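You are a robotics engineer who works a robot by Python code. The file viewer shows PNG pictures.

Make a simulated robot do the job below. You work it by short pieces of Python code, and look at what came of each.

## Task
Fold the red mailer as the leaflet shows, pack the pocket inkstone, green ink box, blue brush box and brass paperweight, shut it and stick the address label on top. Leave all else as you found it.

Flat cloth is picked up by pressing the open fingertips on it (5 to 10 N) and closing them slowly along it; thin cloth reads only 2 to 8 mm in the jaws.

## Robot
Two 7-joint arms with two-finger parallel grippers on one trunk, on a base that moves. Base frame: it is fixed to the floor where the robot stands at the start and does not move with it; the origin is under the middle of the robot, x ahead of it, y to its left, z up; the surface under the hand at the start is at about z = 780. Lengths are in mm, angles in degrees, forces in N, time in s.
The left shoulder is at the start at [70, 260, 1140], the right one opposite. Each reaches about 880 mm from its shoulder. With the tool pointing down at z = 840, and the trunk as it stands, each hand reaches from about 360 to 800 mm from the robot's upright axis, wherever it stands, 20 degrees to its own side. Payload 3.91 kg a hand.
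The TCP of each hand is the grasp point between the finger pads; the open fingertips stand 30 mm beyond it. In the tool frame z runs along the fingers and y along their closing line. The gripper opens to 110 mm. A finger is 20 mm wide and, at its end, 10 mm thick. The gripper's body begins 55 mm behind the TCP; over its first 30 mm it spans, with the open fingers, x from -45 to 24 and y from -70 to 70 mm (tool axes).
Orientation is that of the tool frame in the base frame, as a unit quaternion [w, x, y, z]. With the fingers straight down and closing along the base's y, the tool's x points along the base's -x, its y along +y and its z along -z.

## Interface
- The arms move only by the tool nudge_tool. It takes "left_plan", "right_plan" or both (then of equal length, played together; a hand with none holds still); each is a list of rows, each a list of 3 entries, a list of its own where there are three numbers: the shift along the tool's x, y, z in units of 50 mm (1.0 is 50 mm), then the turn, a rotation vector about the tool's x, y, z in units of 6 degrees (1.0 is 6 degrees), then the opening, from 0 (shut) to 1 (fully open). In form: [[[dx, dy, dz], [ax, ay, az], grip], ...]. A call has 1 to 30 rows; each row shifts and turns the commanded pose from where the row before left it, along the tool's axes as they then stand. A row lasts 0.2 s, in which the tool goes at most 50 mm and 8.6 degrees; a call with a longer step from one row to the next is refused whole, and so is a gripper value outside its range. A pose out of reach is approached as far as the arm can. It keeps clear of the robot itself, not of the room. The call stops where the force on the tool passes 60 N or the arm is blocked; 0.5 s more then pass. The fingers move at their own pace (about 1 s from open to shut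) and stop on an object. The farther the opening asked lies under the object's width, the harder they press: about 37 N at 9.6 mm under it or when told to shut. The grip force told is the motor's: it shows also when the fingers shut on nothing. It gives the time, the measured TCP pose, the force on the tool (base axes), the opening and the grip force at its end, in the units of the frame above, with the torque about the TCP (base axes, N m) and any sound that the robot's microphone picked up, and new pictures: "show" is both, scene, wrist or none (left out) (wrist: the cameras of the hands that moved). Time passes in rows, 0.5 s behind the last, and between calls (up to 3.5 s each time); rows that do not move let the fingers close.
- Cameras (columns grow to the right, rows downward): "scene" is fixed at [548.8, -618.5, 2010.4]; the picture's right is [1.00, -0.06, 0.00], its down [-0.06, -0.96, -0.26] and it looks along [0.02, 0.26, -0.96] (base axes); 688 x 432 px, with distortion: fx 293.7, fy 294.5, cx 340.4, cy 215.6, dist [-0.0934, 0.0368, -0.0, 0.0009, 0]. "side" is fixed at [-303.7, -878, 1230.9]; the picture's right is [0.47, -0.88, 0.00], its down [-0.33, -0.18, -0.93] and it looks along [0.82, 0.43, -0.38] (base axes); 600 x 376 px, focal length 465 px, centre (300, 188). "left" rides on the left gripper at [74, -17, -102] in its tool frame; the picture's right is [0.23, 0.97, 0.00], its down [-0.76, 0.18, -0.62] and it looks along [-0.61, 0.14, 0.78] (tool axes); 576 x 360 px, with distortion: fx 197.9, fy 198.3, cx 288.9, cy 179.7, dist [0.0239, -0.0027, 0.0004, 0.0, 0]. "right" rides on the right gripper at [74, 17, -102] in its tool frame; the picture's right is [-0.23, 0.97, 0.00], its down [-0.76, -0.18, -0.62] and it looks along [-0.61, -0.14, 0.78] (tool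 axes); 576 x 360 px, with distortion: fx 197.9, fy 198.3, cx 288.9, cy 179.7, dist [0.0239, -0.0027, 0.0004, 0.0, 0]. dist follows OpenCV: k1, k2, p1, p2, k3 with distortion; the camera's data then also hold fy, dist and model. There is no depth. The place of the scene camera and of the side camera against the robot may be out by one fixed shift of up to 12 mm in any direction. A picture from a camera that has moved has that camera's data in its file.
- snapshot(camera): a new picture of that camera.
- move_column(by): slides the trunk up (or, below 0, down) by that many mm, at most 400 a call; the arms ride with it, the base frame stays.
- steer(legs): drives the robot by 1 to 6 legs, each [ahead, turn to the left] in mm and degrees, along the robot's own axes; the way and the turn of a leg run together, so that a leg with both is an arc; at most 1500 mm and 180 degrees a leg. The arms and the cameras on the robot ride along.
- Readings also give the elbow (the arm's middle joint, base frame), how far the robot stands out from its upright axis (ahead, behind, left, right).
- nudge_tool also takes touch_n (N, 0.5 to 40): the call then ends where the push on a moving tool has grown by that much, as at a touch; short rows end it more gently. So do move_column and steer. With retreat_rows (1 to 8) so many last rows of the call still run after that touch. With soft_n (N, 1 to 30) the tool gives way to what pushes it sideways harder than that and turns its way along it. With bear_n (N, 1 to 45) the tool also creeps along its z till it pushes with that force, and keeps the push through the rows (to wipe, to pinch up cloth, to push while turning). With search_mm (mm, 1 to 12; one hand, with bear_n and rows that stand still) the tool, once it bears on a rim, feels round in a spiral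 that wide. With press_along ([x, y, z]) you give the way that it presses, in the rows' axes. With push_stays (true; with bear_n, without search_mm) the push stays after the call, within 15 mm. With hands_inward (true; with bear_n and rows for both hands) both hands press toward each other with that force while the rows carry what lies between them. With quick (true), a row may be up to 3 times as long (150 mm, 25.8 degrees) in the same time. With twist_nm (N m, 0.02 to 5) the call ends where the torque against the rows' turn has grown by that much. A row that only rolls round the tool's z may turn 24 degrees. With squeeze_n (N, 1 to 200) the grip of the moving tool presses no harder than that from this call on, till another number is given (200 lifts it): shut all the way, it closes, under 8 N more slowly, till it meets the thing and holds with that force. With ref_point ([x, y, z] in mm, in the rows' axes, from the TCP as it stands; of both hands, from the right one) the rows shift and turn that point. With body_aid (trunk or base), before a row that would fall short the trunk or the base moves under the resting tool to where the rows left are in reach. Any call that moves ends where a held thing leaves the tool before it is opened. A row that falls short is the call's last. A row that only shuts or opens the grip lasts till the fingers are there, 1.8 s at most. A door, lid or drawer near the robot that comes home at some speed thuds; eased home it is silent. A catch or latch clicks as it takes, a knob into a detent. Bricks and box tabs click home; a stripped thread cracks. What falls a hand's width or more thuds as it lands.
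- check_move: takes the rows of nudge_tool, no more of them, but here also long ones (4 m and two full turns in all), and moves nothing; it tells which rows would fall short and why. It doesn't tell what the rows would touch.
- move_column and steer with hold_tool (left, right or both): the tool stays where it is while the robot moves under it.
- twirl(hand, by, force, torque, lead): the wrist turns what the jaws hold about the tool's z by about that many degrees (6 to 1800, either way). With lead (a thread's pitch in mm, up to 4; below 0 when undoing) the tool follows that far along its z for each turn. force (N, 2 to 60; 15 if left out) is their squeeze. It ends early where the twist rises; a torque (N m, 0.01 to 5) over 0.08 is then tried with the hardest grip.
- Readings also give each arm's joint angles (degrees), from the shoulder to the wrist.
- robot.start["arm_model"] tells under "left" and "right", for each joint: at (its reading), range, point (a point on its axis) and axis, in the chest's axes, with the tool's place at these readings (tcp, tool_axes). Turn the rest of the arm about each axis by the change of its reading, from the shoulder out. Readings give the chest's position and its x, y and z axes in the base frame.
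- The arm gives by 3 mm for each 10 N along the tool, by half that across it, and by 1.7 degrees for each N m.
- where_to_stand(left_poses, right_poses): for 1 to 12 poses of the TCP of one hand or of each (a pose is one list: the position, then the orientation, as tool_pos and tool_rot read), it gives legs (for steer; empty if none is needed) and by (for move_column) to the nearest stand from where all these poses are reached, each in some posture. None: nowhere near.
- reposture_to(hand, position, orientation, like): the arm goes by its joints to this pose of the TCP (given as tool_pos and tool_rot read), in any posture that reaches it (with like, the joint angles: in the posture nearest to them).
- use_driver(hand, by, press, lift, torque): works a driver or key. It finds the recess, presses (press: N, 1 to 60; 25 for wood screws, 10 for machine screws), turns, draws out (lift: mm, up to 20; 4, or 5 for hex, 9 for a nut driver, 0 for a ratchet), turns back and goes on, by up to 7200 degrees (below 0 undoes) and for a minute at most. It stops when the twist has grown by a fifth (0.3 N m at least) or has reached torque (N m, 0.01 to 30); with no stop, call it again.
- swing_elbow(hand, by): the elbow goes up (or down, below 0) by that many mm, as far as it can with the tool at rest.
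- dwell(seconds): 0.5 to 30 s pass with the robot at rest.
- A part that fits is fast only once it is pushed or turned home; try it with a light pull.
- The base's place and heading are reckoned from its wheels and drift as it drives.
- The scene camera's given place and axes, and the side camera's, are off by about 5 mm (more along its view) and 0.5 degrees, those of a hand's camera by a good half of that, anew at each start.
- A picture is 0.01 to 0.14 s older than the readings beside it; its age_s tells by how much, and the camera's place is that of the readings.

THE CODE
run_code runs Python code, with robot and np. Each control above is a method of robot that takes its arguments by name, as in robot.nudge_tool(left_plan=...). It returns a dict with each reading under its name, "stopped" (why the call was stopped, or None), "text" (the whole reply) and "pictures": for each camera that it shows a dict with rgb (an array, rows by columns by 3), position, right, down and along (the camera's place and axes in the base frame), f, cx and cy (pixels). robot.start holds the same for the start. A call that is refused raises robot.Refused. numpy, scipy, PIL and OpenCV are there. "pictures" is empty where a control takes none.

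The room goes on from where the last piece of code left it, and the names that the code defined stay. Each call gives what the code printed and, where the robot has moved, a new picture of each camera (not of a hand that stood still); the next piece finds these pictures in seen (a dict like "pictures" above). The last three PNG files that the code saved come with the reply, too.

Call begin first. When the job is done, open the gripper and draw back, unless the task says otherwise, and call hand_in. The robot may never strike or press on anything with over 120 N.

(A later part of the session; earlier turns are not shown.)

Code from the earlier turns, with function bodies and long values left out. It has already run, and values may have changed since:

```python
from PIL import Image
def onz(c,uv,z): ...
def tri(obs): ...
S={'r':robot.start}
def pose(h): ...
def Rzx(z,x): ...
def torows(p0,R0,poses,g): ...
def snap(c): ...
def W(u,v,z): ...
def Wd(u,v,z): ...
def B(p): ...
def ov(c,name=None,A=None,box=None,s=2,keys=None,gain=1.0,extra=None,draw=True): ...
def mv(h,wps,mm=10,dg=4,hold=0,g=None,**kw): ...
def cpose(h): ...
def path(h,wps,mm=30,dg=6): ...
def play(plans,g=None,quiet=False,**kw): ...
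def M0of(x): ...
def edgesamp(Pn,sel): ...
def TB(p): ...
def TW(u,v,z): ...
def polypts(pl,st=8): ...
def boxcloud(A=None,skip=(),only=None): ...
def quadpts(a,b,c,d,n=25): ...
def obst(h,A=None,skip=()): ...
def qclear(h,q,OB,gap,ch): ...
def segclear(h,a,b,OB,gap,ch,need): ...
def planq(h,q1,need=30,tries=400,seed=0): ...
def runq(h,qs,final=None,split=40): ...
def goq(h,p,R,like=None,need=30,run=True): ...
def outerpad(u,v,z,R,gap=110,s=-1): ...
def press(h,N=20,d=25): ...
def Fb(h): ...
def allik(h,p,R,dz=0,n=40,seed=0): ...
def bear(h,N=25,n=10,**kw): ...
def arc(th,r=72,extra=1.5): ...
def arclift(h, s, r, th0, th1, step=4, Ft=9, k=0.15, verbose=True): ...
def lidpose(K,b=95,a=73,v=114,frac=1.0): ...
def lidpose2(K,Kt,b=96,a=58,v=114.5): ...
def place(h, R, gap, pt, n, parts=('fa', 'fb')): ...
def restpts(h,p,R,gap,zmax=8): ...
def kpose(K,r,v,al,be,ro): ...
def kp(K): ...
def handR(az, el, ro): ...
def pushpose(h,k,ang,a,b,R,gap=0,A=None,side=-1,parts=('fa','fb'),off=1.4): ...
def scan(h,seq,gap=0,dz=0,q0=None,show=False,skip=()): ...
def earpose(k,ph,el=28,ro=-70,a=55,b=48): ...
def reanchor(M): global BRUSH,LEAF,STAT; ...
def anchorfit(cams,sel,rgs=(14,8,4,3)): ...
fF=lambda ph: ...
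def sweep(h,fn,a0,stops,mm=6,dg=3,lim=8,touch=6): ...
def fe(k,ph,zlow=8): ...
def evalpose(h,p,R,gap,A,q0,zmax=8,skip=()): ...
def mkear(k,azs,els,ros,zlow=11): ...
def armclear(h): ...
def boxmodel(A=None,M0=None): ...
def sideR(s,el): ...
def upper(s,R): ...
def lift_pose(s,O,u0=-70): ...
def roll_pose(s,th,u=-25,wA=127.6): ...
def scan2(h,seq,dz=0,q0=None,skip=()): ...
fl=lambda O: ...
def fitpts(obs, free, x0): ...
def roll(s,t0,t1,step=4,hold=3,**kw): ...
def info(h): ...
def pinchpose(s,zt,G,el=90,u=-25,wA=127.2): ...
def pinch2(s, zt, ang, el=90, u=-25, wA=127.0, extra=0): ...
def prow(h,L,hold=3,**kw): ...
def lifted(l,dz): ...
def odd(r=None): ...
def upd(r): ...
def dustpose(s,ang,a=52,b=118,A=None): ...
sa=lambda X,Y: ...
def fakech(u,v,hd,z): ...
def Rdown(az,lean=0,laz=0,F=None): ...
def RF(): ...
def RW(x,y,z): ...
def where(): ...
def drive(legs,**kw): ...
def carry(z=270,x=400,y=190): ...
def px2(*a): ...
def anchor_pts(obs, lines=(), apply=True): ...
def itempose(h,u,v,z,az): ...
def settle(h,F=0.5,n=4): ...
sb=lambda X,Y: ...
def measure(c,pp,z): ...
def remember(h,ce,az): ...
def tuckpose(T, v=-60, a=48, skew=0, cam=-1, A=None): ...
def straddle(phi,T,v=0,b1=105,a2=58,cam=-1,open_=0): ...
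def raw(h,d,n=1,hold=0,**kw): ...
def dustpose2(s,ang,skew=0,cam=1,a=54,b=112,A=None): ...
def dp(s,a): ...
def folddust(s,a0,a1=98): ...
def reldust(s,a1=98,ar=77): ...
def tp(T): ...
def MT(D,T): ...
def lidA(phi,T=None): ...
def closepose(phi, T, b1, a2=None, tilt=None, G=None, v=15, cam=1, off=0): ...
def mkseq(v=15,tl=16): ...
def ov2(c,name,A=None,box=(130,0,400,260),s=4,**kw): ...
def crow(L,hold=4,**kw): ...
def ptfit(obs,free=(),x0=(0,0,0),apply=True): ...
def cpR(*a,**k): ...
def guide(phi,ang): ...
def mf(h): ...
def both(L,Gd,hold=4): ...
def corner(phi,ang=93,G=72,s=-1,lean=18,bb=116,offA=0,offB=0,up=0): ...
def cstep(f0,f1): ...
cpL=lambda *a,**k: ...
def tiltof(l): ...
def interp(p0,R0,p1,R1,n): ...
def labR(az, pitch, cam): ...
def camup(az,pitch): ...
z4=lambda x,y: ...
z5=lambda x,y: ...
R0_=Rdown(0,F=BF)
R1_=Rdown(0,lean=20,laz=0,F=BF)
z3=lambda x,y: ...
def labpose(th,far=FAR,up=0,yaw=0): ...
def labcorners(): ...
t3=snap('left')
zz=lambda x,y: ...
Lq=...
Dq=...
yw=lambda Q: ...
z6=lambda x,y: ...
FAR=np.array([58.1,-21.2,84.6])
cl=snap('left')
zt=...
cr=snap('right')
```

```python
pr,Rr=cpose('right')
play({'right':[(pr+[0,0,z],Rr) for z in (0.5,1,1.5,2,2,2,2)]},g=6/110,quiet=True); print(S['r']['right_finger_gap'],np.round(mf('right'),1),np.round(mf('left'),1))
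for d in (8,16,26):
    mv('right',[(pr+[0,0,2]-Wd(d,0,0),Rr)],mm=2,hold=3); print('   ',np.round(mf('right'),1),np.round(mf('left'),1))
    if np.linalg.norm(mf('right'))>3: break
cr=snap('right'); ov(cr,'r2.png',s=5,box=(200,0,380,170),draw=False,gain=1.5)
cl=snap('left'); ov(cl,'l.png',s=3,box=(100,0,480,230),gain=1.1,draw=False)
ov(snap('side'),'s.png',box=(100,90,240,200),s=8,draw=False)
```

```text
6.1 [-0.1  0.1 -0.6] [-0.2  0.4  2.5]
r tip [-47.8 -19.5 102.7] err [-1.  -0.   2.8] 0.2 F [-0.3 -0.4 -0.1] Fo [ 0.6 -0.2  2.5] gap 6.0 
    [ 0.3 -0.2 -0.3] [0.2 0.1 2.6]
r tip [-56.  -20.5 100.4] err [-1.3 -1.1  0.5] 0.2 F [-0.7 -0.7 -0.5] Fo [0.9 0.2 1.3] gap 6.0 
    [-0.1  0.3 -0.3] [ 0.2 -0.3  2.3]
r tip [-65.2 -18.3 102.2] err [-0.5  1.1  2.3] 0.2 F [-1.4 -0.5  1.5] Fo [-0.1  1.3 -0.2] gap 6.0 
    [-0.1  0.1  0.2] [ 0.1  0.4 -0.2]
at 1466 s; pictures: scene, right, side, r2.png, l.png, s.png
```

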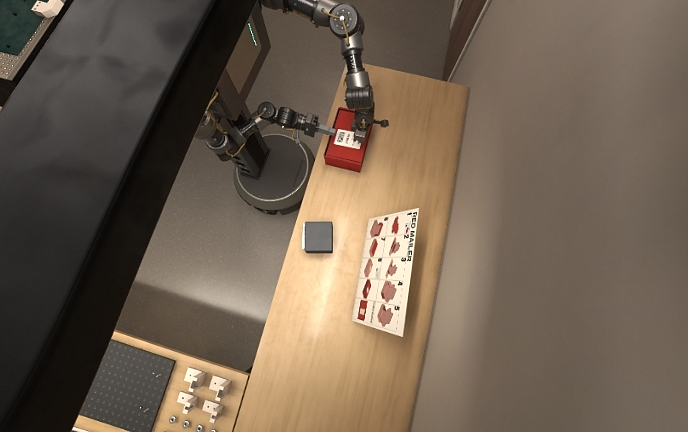

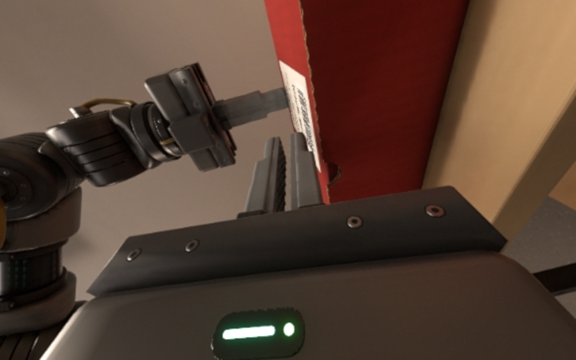

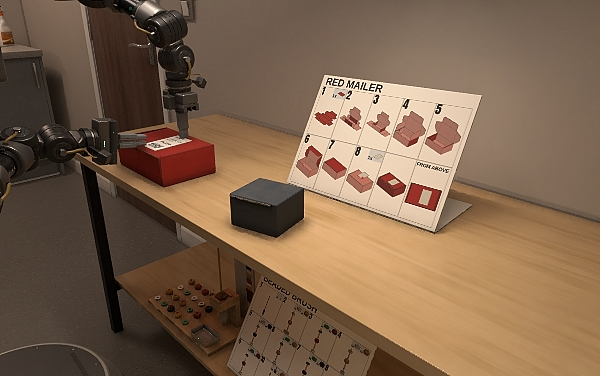

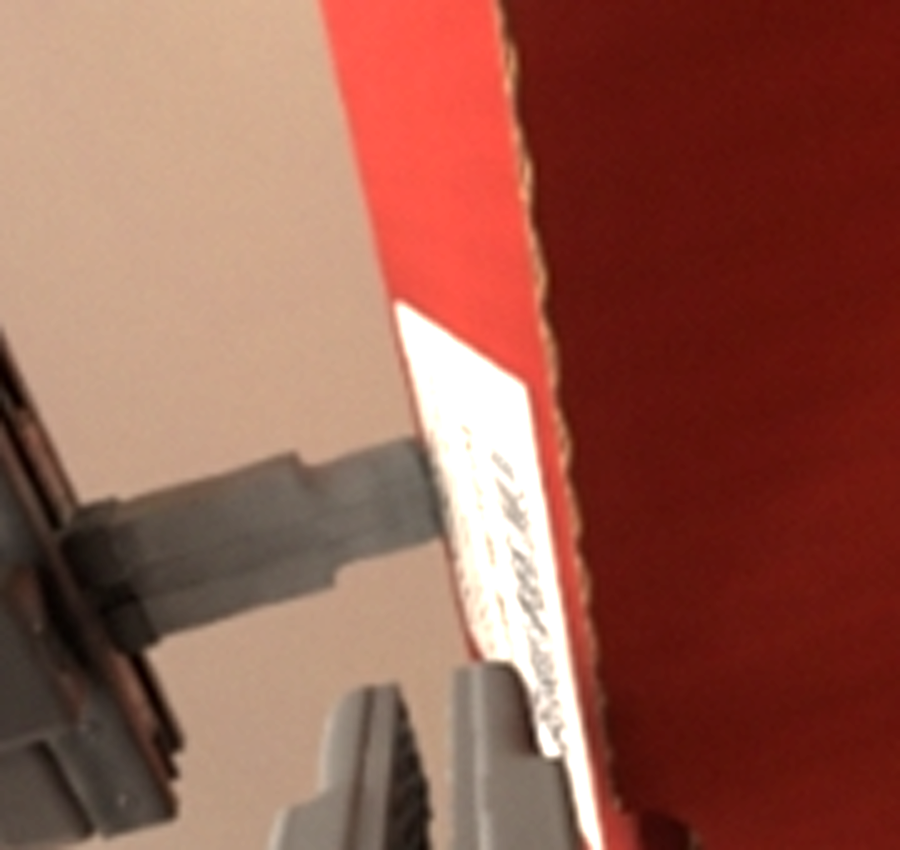

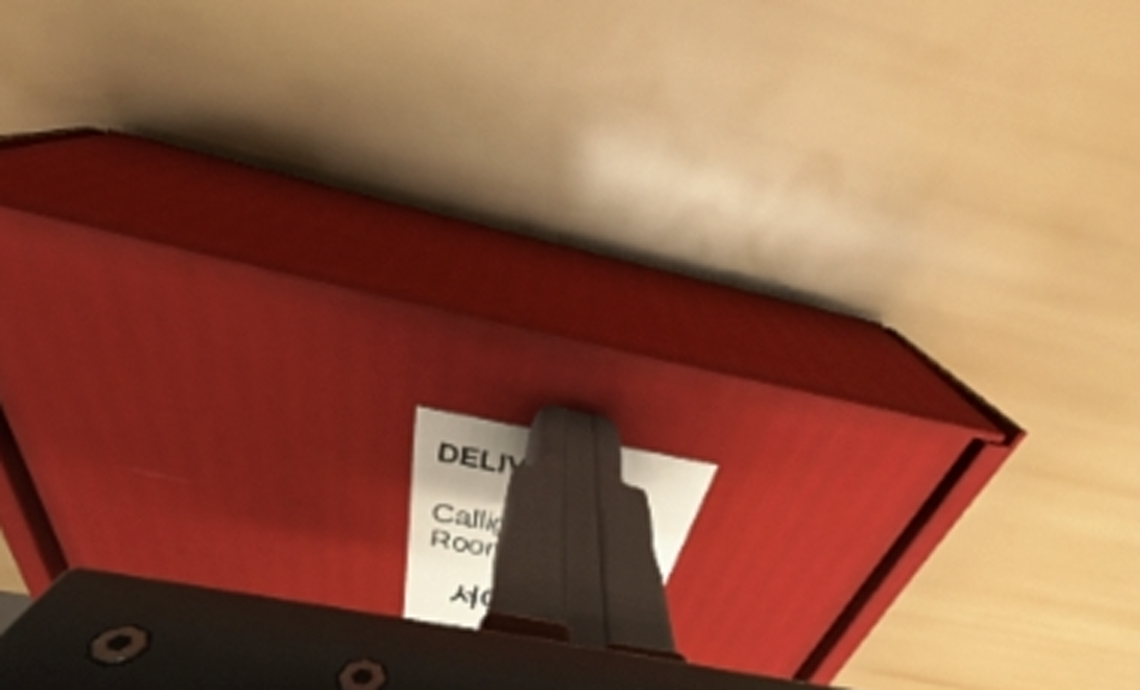

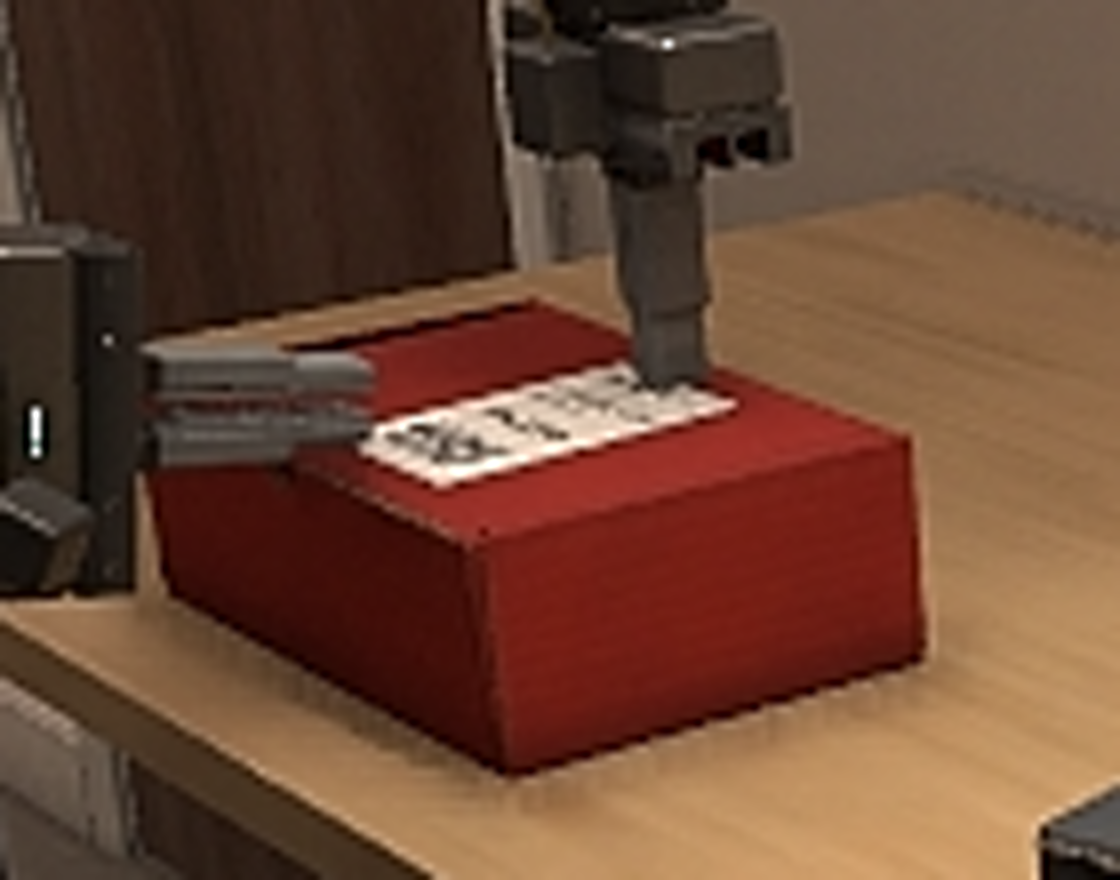

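```python
p,R=cpose('right'); mv('right',[(p+Wd(-5,0,50),R),(W(-110,-230,190),labR(20,15,-1))],mm=15,dg=4,hold=1)
mv('left',[(W(51,-20,150),R0_)],mm=8)
mv('left',[(W(-10,10,205),R1_)],mm=15,dg=6,hold=4,g=1)
t4=snap('left'); ov(t4,'l.png',s=4,box=(160,0,440,230),gain=1.1,draw=False)
```

```text
r tip [ -84.3 -219.9  183.9] err [-1.5  0.2  1.8] 0.2 F [0.5 0.1 0. ] Fo [-0.5 -0.2  1. ] gap 6.0 
l tip [ 51.9 -20.2 121.1] err [ 0.8 -0.2  1.1] 0.1 F [ 0.5 -0.2  0.1] Fo [-0.4  0.4 -0.1] gap 0.1 
l tip [ -1.5  10.4 179.5] err [-1.9  0.4  2.6] 0.4 F [ 1.4 -0.1 -0.1] Fo [ 0.  -0.4 -0.5] gap 110.0
at 1474 s; pictures: scene, right, left, side, l.png
```

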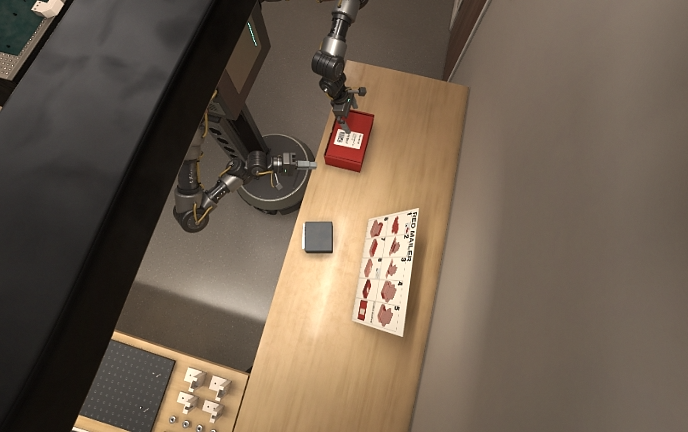

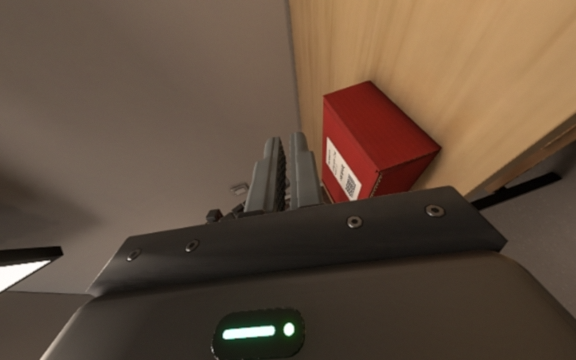

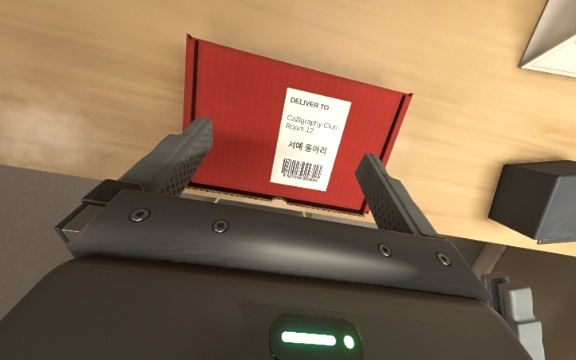

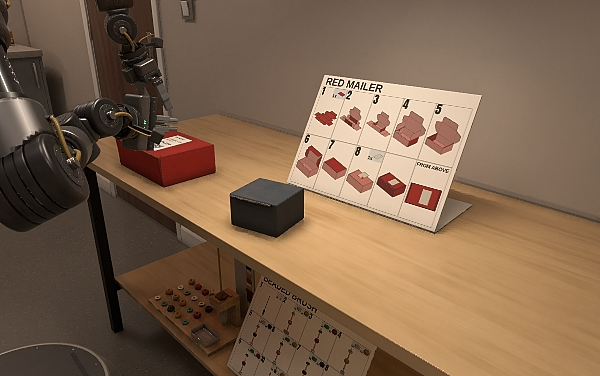

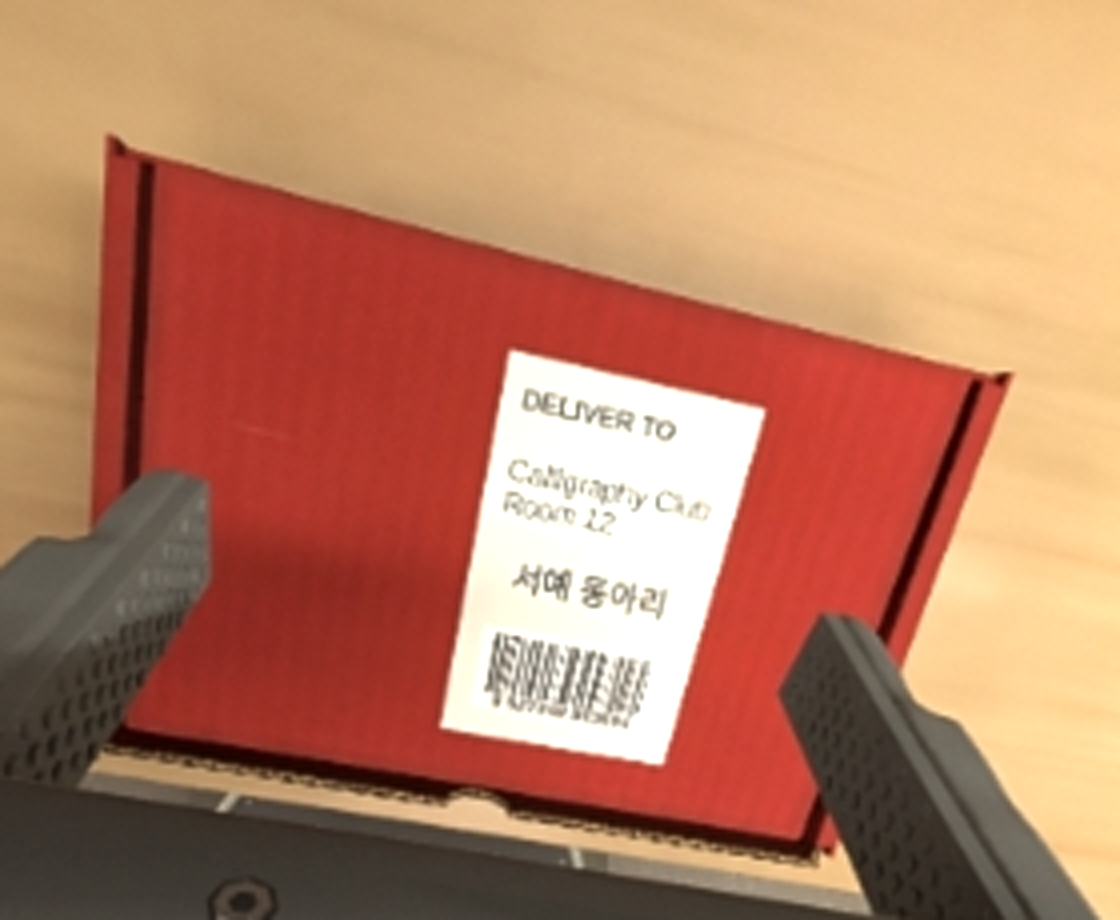

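```python
Lq=np.array([onz(t4,zz(*uv)[None],780+z)[0] for uv,z in (((509,350),84),((765,408),84),((663,765),81),((440,727),81))])
Dq=np.array([onz(t4,zz(*uv)[None],780+z)[0] for uv,z in (((157,162),84.5),((974,377),84.5),((801,839),80.5),((124,727),80.5))])
print(np.round(B(Lq),1),np.round(B(Dq),1)); LCEN=B(Lq).mean(0); print('offset',np.round(LCEN-B(Dq).mean(0),1),'yaw',round(yw(Lq)-yw(Dq),1))
def lidz(u): return 81.2+(u+37)*0.026
def dab(u,v,N=12,dw=1.5):
    z0=lidz(u)+30
    mv('left',[(W(u,v,z0+9),R0_)],mm=10,dg=6,g=0)
    z=z0+2; play({'left':[(W(u,v,z0+5),R0_)]+[(W(u,v,z),R0_)]*4},quiet=True)
    for i in range(9):
        F=mf('left')
        if F[2]>N*0.85: break
        z-=1.6 if F[2]<1.5 else min(2.0,max(0.6,(N-F[2])*0.25))
        play({'left':[(W(u,v,z),R0_)]*4},quiet=True)
    upd(robot.dwell(seconds=dw)); print('dab',round(u),round(v),'cmd z',round(z-30,1),'tip',np.round(B(pose('left')[0])-[0,0,30],1),'F',np.round(mf('left'),1))
    play({'left':[(W(u,v,z+3),R0_),(W(u,v,z0+3),R0_),(W(u,v,z0+9),R0_)]},quiet=True)
mv('left',[(W(LCEN[0],LCEN[1],150),R0_)],mm=12,dg=6,hold=3,g=0)
dab(LCEN[0],LCEN[1],12,2.5)
ov(snap('side'),'s.png',box=(100,90,240,200),s=8,draw=False)
```

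```text
[[ 51.4  20.   84. ]
 [ 53.  -57.3  84. ]
 [-63.3 -59.4  81. ]
 [-64.   18.4  81. ]] [[  73.2  116.5   84.5]
 [  74.3 -116.1   84.5]
 [ -81.9 -117.3   80.5]
 [ -83.   117.1   80.5]]
offset [ -1.4 -19.6   0. ] yaw 0.8
l tip [ -6.6 -17.6 120.9] err [-1.   2.1  0.9] 0.4 F [-0.1 -0.3  0. ] Fo [-0.2  0.3  0.5] gap 0.0 
l tip [ -7.1 -16.9  94.9] err [-1.5  2.9  3.9] 0.4 F [-0.5 -0.4  0.4] Fo [ 0.6 -0.1 -0.6] gap 0.0 
dab -6 -20 cmd z 74.8 tip [ -6.9 -19.8  81.6] F [-0.8  1.6 11.9]
at 1488 s; pictures: scene, left, side, s.png
```

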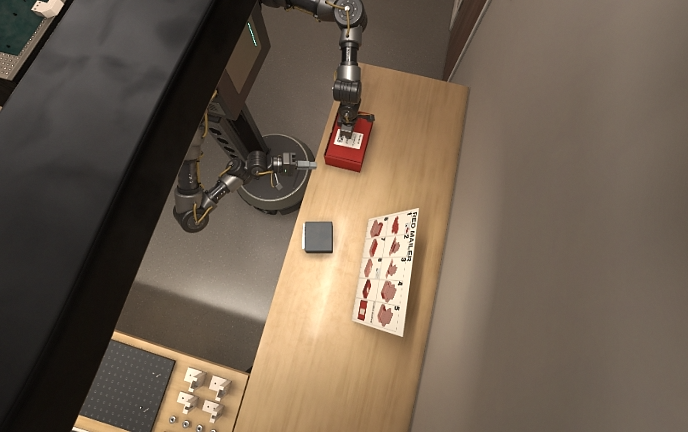

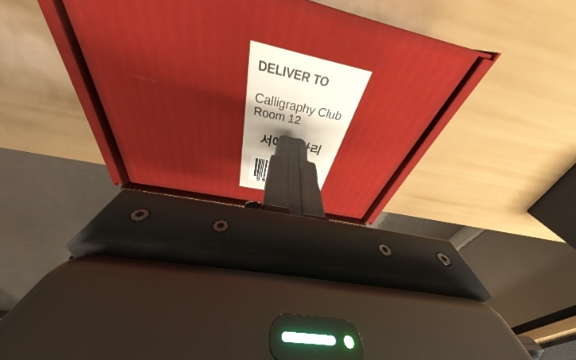

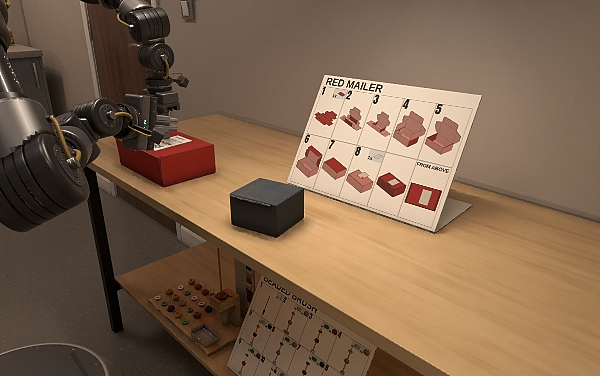

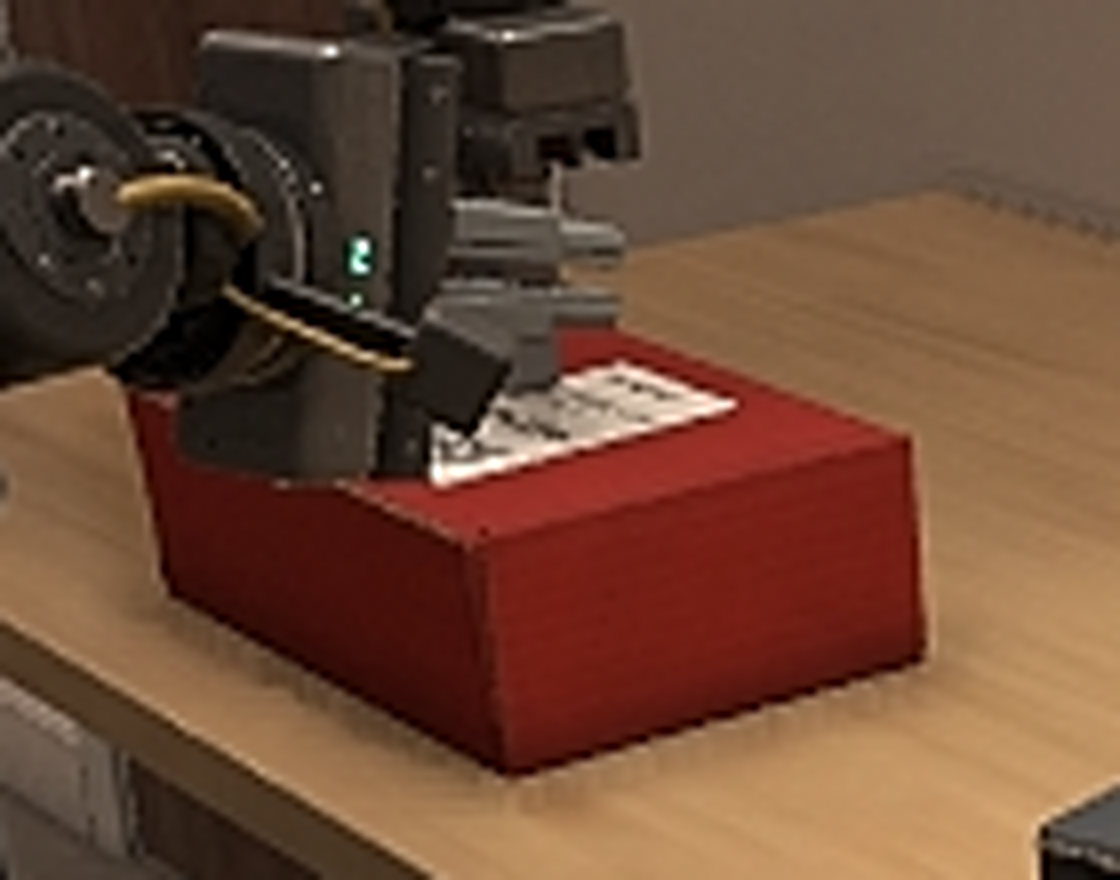

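```python
for du,dv in [(22,0),(44,0),(44,25),(22,25),(0,25),(-22,25),(-44,25),(-44,0),(-22,0),(-44,-25),(-22,-25),(0,-25),(22,-25),(44,-25)]:
    dab(LCEN[0]+du,LCEN[1]+dv,10,1.0)
    if S['r']['stopped']: break
mv('left',[(W(20,-20,150),R0_)],mm=10)
mv('left',[(W(-10,10,205),R1_)],mm=15,dg=6,hold=4,g=1)
t5=snap('left'); ov(t5,'l.png',s=4,box=(160,0,440,230),gain=1.1,draw=False,extra=[Lq])
```

```text
l tip [ 16.3 -19.3  93.3] err [-0.1  0.4  1.7] 0.3 F [-0.7 -0.7  0.1] Fo [-0.4 -0.1 -0.6] gap 0.0 
dab 16 -20 cmd z 76.1 tip [ 15.5 -17.9  82. ] F [-0.7  1.1  9.2]
l tip [ 36.5 -20.7  95.5] err [-1.8 -1.   3.3] 0.3 F [-0.7  0.1 -0.2] Fo [ 0.7 -0.6 -0.2] gap 0.0 
dab 38 -20 cmd z 77.1 tip [ 37.5 -18.2  84.5] F [-0.4  1.1  9.4]
l tip [38.1  6.7 96. ] err [-0.2  1.4  3.8] 0.4 F [ 0.4  0.3 -0.1] Fo [-0.6  0.1  0.4] gap 0.0 
dab 38 5 cmd z 76.4 tip [38.   5.6 83.6] F [-1.5  2.6  9.6]
l tip [16.5  5.  93. ] err [ 0.1 -0.3  1.4] 0.4 F [ 0.3 -0.4  0.5] Fo [-0.6  0.3 -0.6] gap 0.0 
dab 16 5 cmd z 76.1 tip [16.3  6.  84.1] F [-1.2  1.1  9. ]
l tip [-6.3  6.2 94.5] err [-0.7  0.9  3.5] 0.5 F [0.  0.5 0.6] Fo [-0.2 -0.2  0. ] gap 0.0 
dab -6 5 cmd z 76.1 tip [-6.7  4.5 82.8] F [ 0.  -0.1  9.8]
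l tip [-26.9   6.3  91.4] err [0.8 1.  1. ] 0.4 F [ 0.2 -0.6  0.4] Fo [ 0.1 -0.2 -1. ] gap 0.0 
dab -28 5 cmd z 75.8 tip [-26.9   6.1  80.8] F [-0.4  1.5 10.7]
l tip [-49.3   4.6  91.3] err [ 0.4 -0.7  1.4] 0.4 F [ 0.6  0.5 -0.3] Fo [ 0.5 -0.2  0.4] gap 0.0 
dab -50 5 cmd z 75.5 tip [-50.9   6.2  79.8] F [-2.5  1.1  9.8]
l tip [-49.3 -19.   92.1] err [0.4 0.7 2.2] 0.3 F [ 0.3 -0.5 -0.4] Fo [0.2 0.5 0.7] gap 0.0 
dab -50 -20 cmd z 74.9 tip [-50.8 -18.9  80.2] F [ 0.1 -0.4  9.7]
l tip [-27.9 -18.   92.7] err [-0.2  1.8  2.3] 0.4 F [0.3 0.1 0.6] Fo [-0.3 -1.4  0.7] gap 0.0 
dab -28 -20 cmd z 75.7 tip [-28.6 -19.4  80.5] F [-0.  -0.3  9.6]
l tip [-50.4 -43.6  91.1] err [-0.7  1.1  1.2] 0.3 F [ 0.7 -0.2 -0.9] Fo [0.4 0.3 1. ] gap 0.0 
dab -50 -45 cmd z 74.4 tip [-50.6 -44.8  80.4] F [-0.4  1.7  9.9]
l tip [-27.2 -43.9  92.3] err [0.5 0.8 1.9] 0.3 F [0.5 0.2 0.2] Fo [ 0.2 -0.5 -0.4] gap 0.0 
dab -28 -45 cmd z 75.0 tip [-28.5 -45.1  82.2] F [1.1 1.6 9.5]
l tip [ -7.3 -44.9  92.9] err [-1.6 -0.3  1.9] 0.2 F [ 0.1  1.3 -0.5] Fo [ 0.  -0.4 -0.2] gap 0.0 
dab -6 -45 cmd z 76.6 tip [ -6.5 -45.5  81.8] F [-0.7  1.6  9.5]
l tip [ 14.4 -44.5  93.6] err [-1.9  0.2  2. ] 0.3 F [-1.1  0.2  0. ] Fo [-0.1  0.2  0.7] gap 0.0 
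dab 16 -45 cmd z 76.7 tip [ 14.9 -43.2  83.9] F [ 0.1 -0.2  9.1]
l tip [ 37.8 -44.3  95.7] err [-0.6  0.4  3.5] 0.4 F [ 0.9 -0.   0. ] Fo [ 0.5 -0.6  0.3] gap 0.0 
dab 38 -45 cmd z 77.3 tip [ 36.8 -43.3  82.9] F [-1.   1.   8.8]
l tip [ 18.2 -20.7 119.6] err [-1.9 -0.4 -0.4] 0.5 F [-0.3 -0.5  0.4] Fo [ 0.2 -0.3  1. ] gap 0.0 
l tip [ -1.2  11.3 178.6] err [-1.6  1.2  1.8] 0.2 F [-0.5 -0.3 -0.2] Fo [ 0.2 -1.   0.6] gap 110.2
at 1622 s; pictures: scene, left, side, l.png
```

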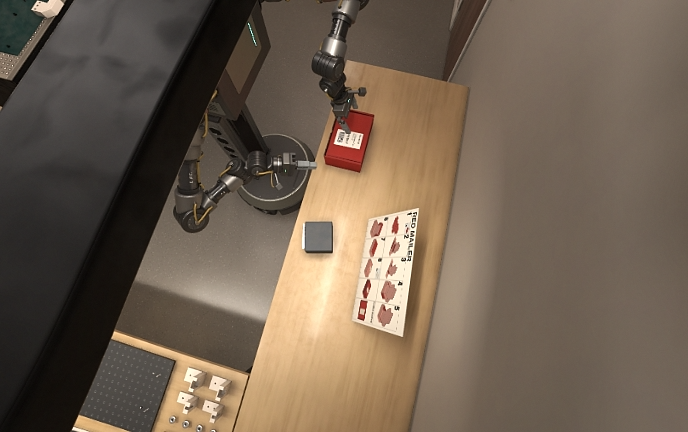

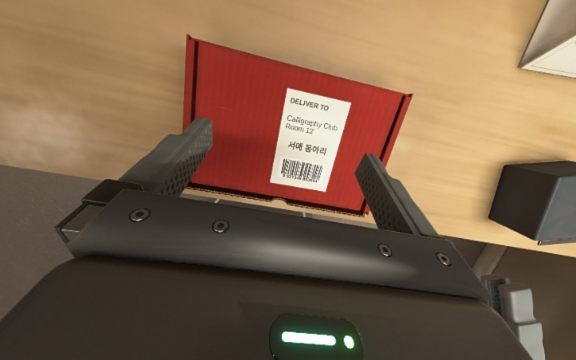

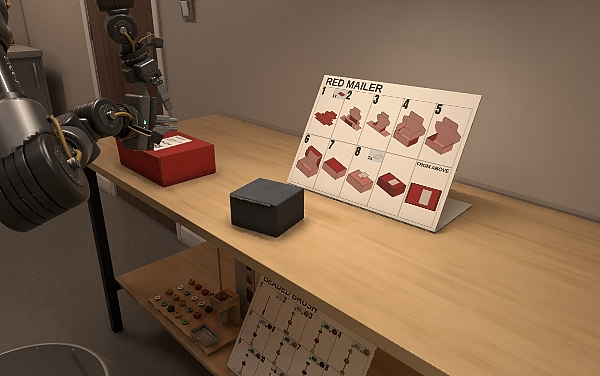

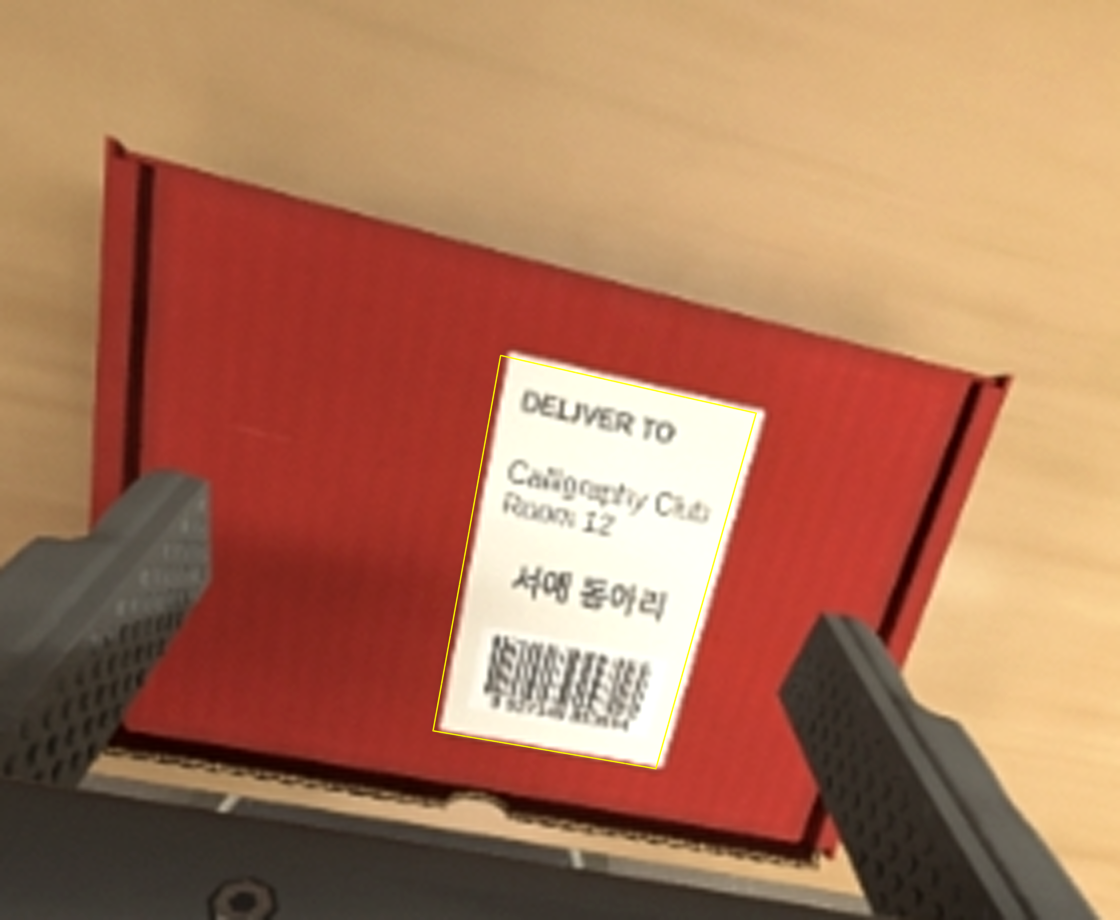

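```python
def padpose(u,v,dz):
    t=np.radians(-20); y=Wd(-np.cos(t),0,np.sin(t)); z=-Wd(np.sin(t),0,np.cos(t))
    return W(u,v,lidz(u)+dz)+y*50-z*30,Rzx(z,Wd(0,1,0))
pp=padpose(-30,-20,60)
print(scan('left',[(padpose(-30,-20,d),{}) for d in (60,0)],gap=100,q0=np.array(S['r']['left_joint angles'])))
mv('left',[pp],mm=12,dg=7,hold=1,g=100/110)
mv('left',[padpose(-30,-20,6)],mm=8,hold=2)
for dz in (2,0,-1.5,-2.5,-3.5,-4.5,-5.5,-6.5):
    play({'left':[padpose(-30,-20,dz)]*5},quiet=True); F=mf('left'); print(dz,np.round(F,1))
    if F[2]>3: break
a=snap('left')
for du in (2,4,6):
    play({'left':[padpose(-30+du,-20,dz)]*5},quiet=True); print('drag',du,np.round(mf('left'),1))
b=snap('left')
mv('left',[padpose(-24,-20,15),padpose(-24,-20,70)],mm=8)
mv('left',[(W(-10,10,205),R1_)],mm=15,dg=7,hold=4,g=1)
t6=snap('left'); ov(t6,'l.png',s=4,box=(160,0,440,230),gain=1.1,draw=False)
```

```text
{'err': 0, 'marg': 11, 'clear': 24, 'zmin': 122, 'other': 142, 'q0': [105, -2, -117, 107, -66, -13, 19]}
l tip [-77.5 -21.5 125.2] err [-0.7 -1.5  0.8] 0.3 F [0.2 0.1 0.4] Fo [ 0.2 -0.3  0.2] gap 100.1 
l tip [-79.2 -19.5  72.2] err [-2.3  0.6  1.8] 0.4 F [0.4 0.  0.3] Fo [-0.2 -0.2 -0.6] gap 100.1 
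2 [0.  0.1 0. ]
0 [ 0.2 -0.2  0.1]
-1.5 [-0.1 -0.  -0.1]
-2.5 [-0.   0.   0.2]
-3.5 [-1.1 -0.1  2.3]
-4.5 [-1.3  0.4  4.6]
drag 2 [-1.7  0.7  3.8]
drag 4 [-2.5 -0.2  4.8]
drag 6 [-3.1  0.1  4.8]
l tip [-71.8 -20.1 137.4] err [-0.9 -0.2  2.9] 0.3 F [-1.  -0.2  0.9] Fo [ 0.4 -0.6  0.5] gap 100.1 
l tip [ -0.8  11.  179.7] err [-1.2  1.1  2.8] 0.3 F [-0.  -0.5 -0.4] Fo [ 0.4 -0.1  0.8] gap 110.2
at 1643 s; pictures: scene, side, l.png
```

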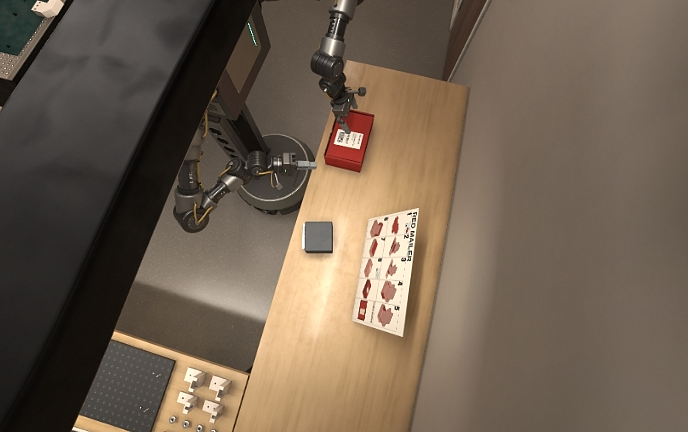

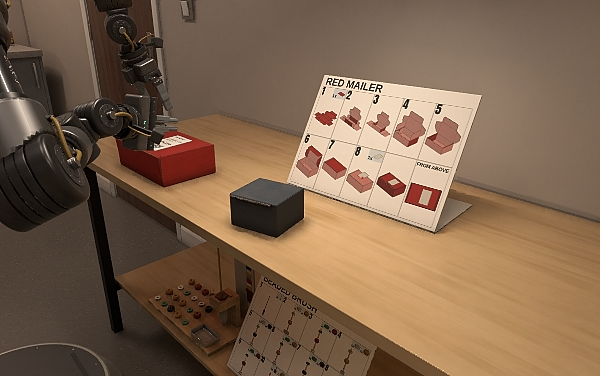

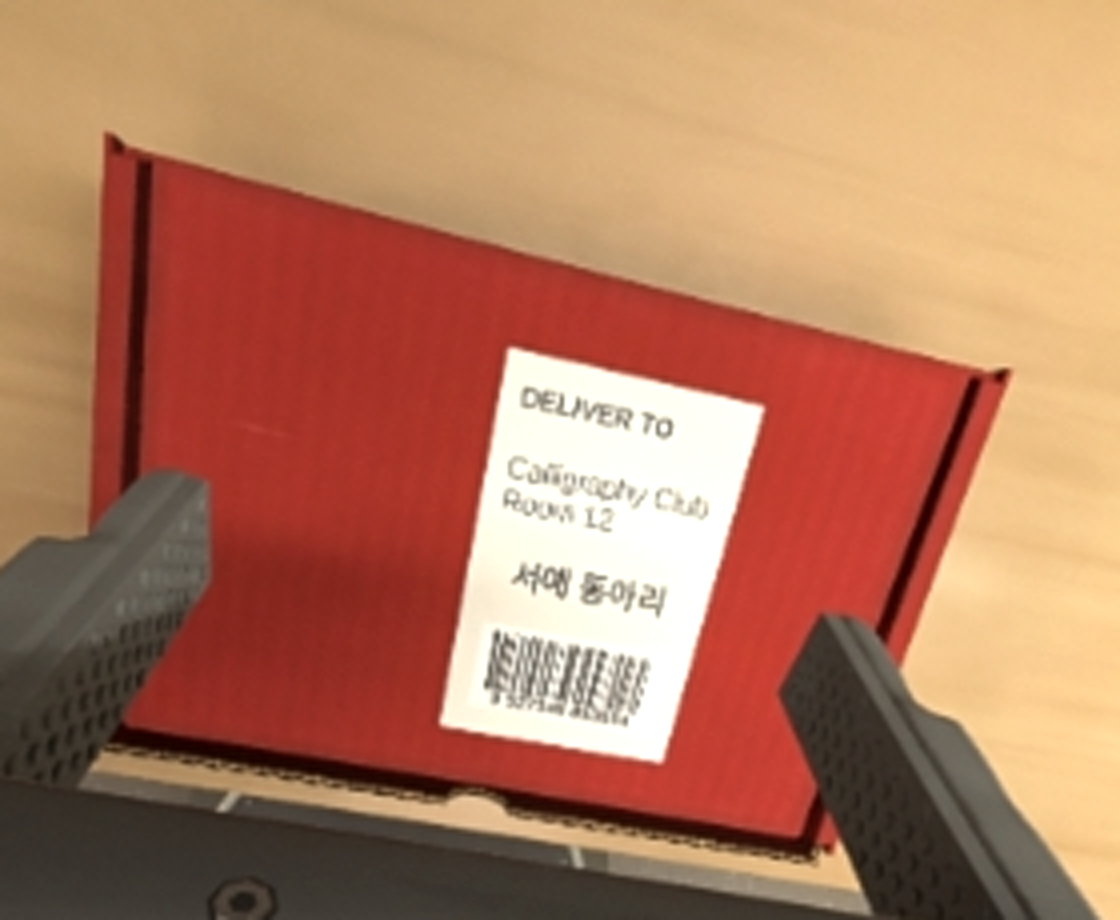

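```python
mv('left',[(W(-40,120,290),R0_),(W(-70,230,300),R0_)],mm=20,dg=6,g=1)
Rv_=camup(60,15); pv_=W(-95,-230,120)-Rv_[:,2]*30
print(scan('right',[((pv_,Rv_),{})],gap=110,q0=np.array(S['r']['right_joint angles'])))
print(robot.check_move(right_plan=torows(*cpose('right'),path('right',[(pv_,Rv_)],15,6),1.0))['text'][:300])
print(np.round(S['r']['right_joint angles']))
```

```text
l tip [-72.6 230.8 271.9] err [-2.8  0.9  1.9] 0.5 F [-0.4  0.4 -0.2] Fo [-0.7 -0.4  0. ] gap 110.2 
{'err': 0, 'marg': 30, 'clear': 82, 'zmin': 99, 'other': 394, 'q0': [-4, 50, -54, 140, 38, -34, -73]}
every row is in reach
[ -4.  50. -54. 140.  38. -34. -73.]
at 1646 s; pictures: scene, left, side
```

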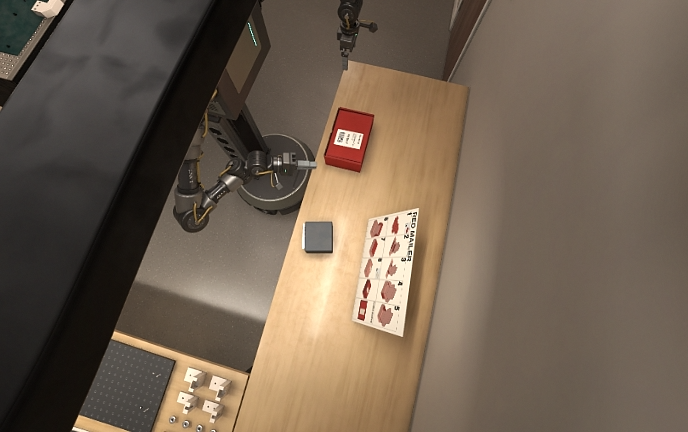

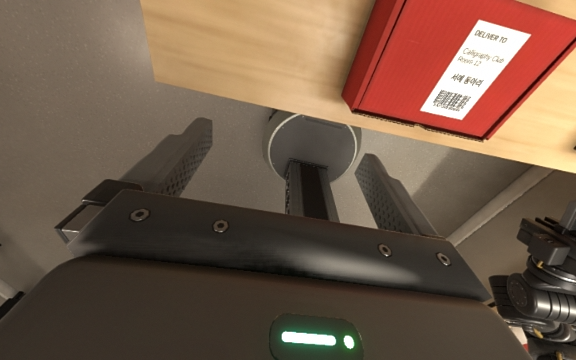

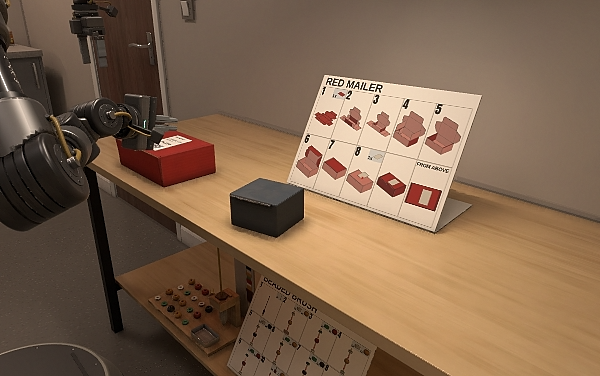

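```python
pv_=W(-105,-200,125)-Rv_[:,2]*30
mv('right',[(pv_,Rv_)],mm=15,dg=6,hold=4,g=1); armclear('right')
cr=snap('right'); ov(cr,'r.png',s=3,box=(100,0,480,230),gain=1.6,draw=False)
```

```text
r tip [-104.4 -201.1  125.7] err [ 0.6 -1.1  0.7] 0.4 F [-0.4  0.5  0.2] Fo [-0.1 -0.3 -0.2] gap 110.1 
static clearance arm 128 hand 108 elbow [-398. -594.  318.] [  15.   65.  -61.  118.   -1.   10. -138.]
at 1651 s; pictures: scene, right, side, r.png
```

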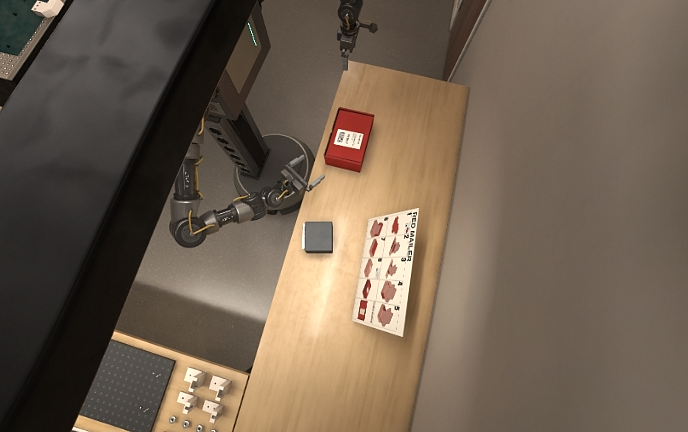

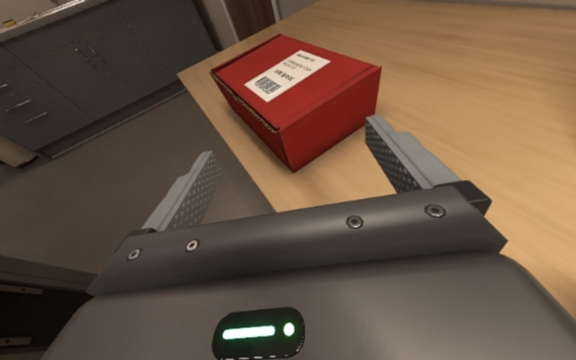

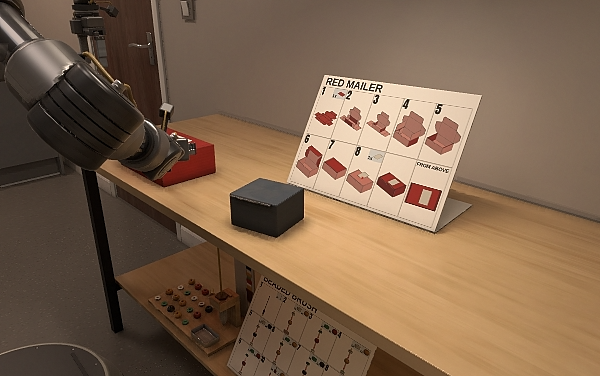

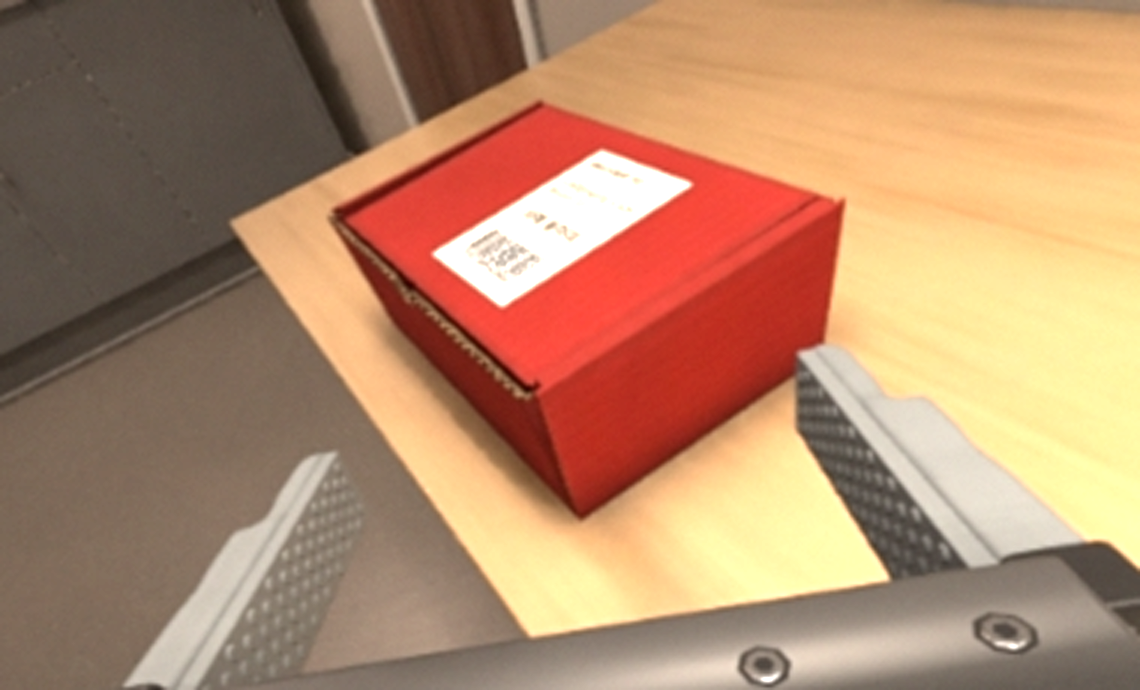

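```python
mv('right',[(W(-170,-330,270),camup(30,25))],mm=20,dg=6,hold=2,g=1); armclear('right'); armclear('left')
upd(robot.dwell(seconds=25))
s0=robot.start['pictures']; print(list(s0))
a=snap('side'); b=snap('scene')
Image.fromarray(np.vstack([np.hstack([s0['side']['rgb'],a['rgb']])])).resize((1500,470),Image.LANCZOS).save('cmp1.png')
Image.fromarray(np.hstack([s0['scene']['rgb'],b['rgb']])).save('cmp2.png')
ov(a,'s.png',box=(100,90,240,200),s=7,draw=False,gain=1.3)
print(S['r']['left_finger_gap'], S['r']['right_finger_gap'])
```

```text
SHORT ['right hand out of reach, approached as far as the arm can: row 7 (row 7: joint 4 at its end (1 is at the shoulder); short by 4.0 mm and 1.0 degrees)']
r tip [-137.5 -289.4  226.6] err [ 10.6  23.6 -31.9] 8.0 F [ 0.3 -0.1 -0.3] Fo [-0.1  0.3  0.2] gap 110.1 ['right hand out of reach, approached as far as the arm can: row 7 (row 7: joint 4 at its end (1 is at the shoulder); short by 4.0 mm and 1.0 degrees)']
static clearance arm 274 hand 170 elbow [-444. -639.  459.] [   3.   89.  -59.  144.   23.  -14. -130.]
static clearance arm 525 hand 481 elbow [-144.  437.  664.] [ 124.   33. -124.  128.  -62.   14.    1.]
['scene', 'right', 'left', 'side']
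110.2 110.1
at 1678 s; pictures: scene, right, side, cmp1.png, cmp2.png, s.png
```

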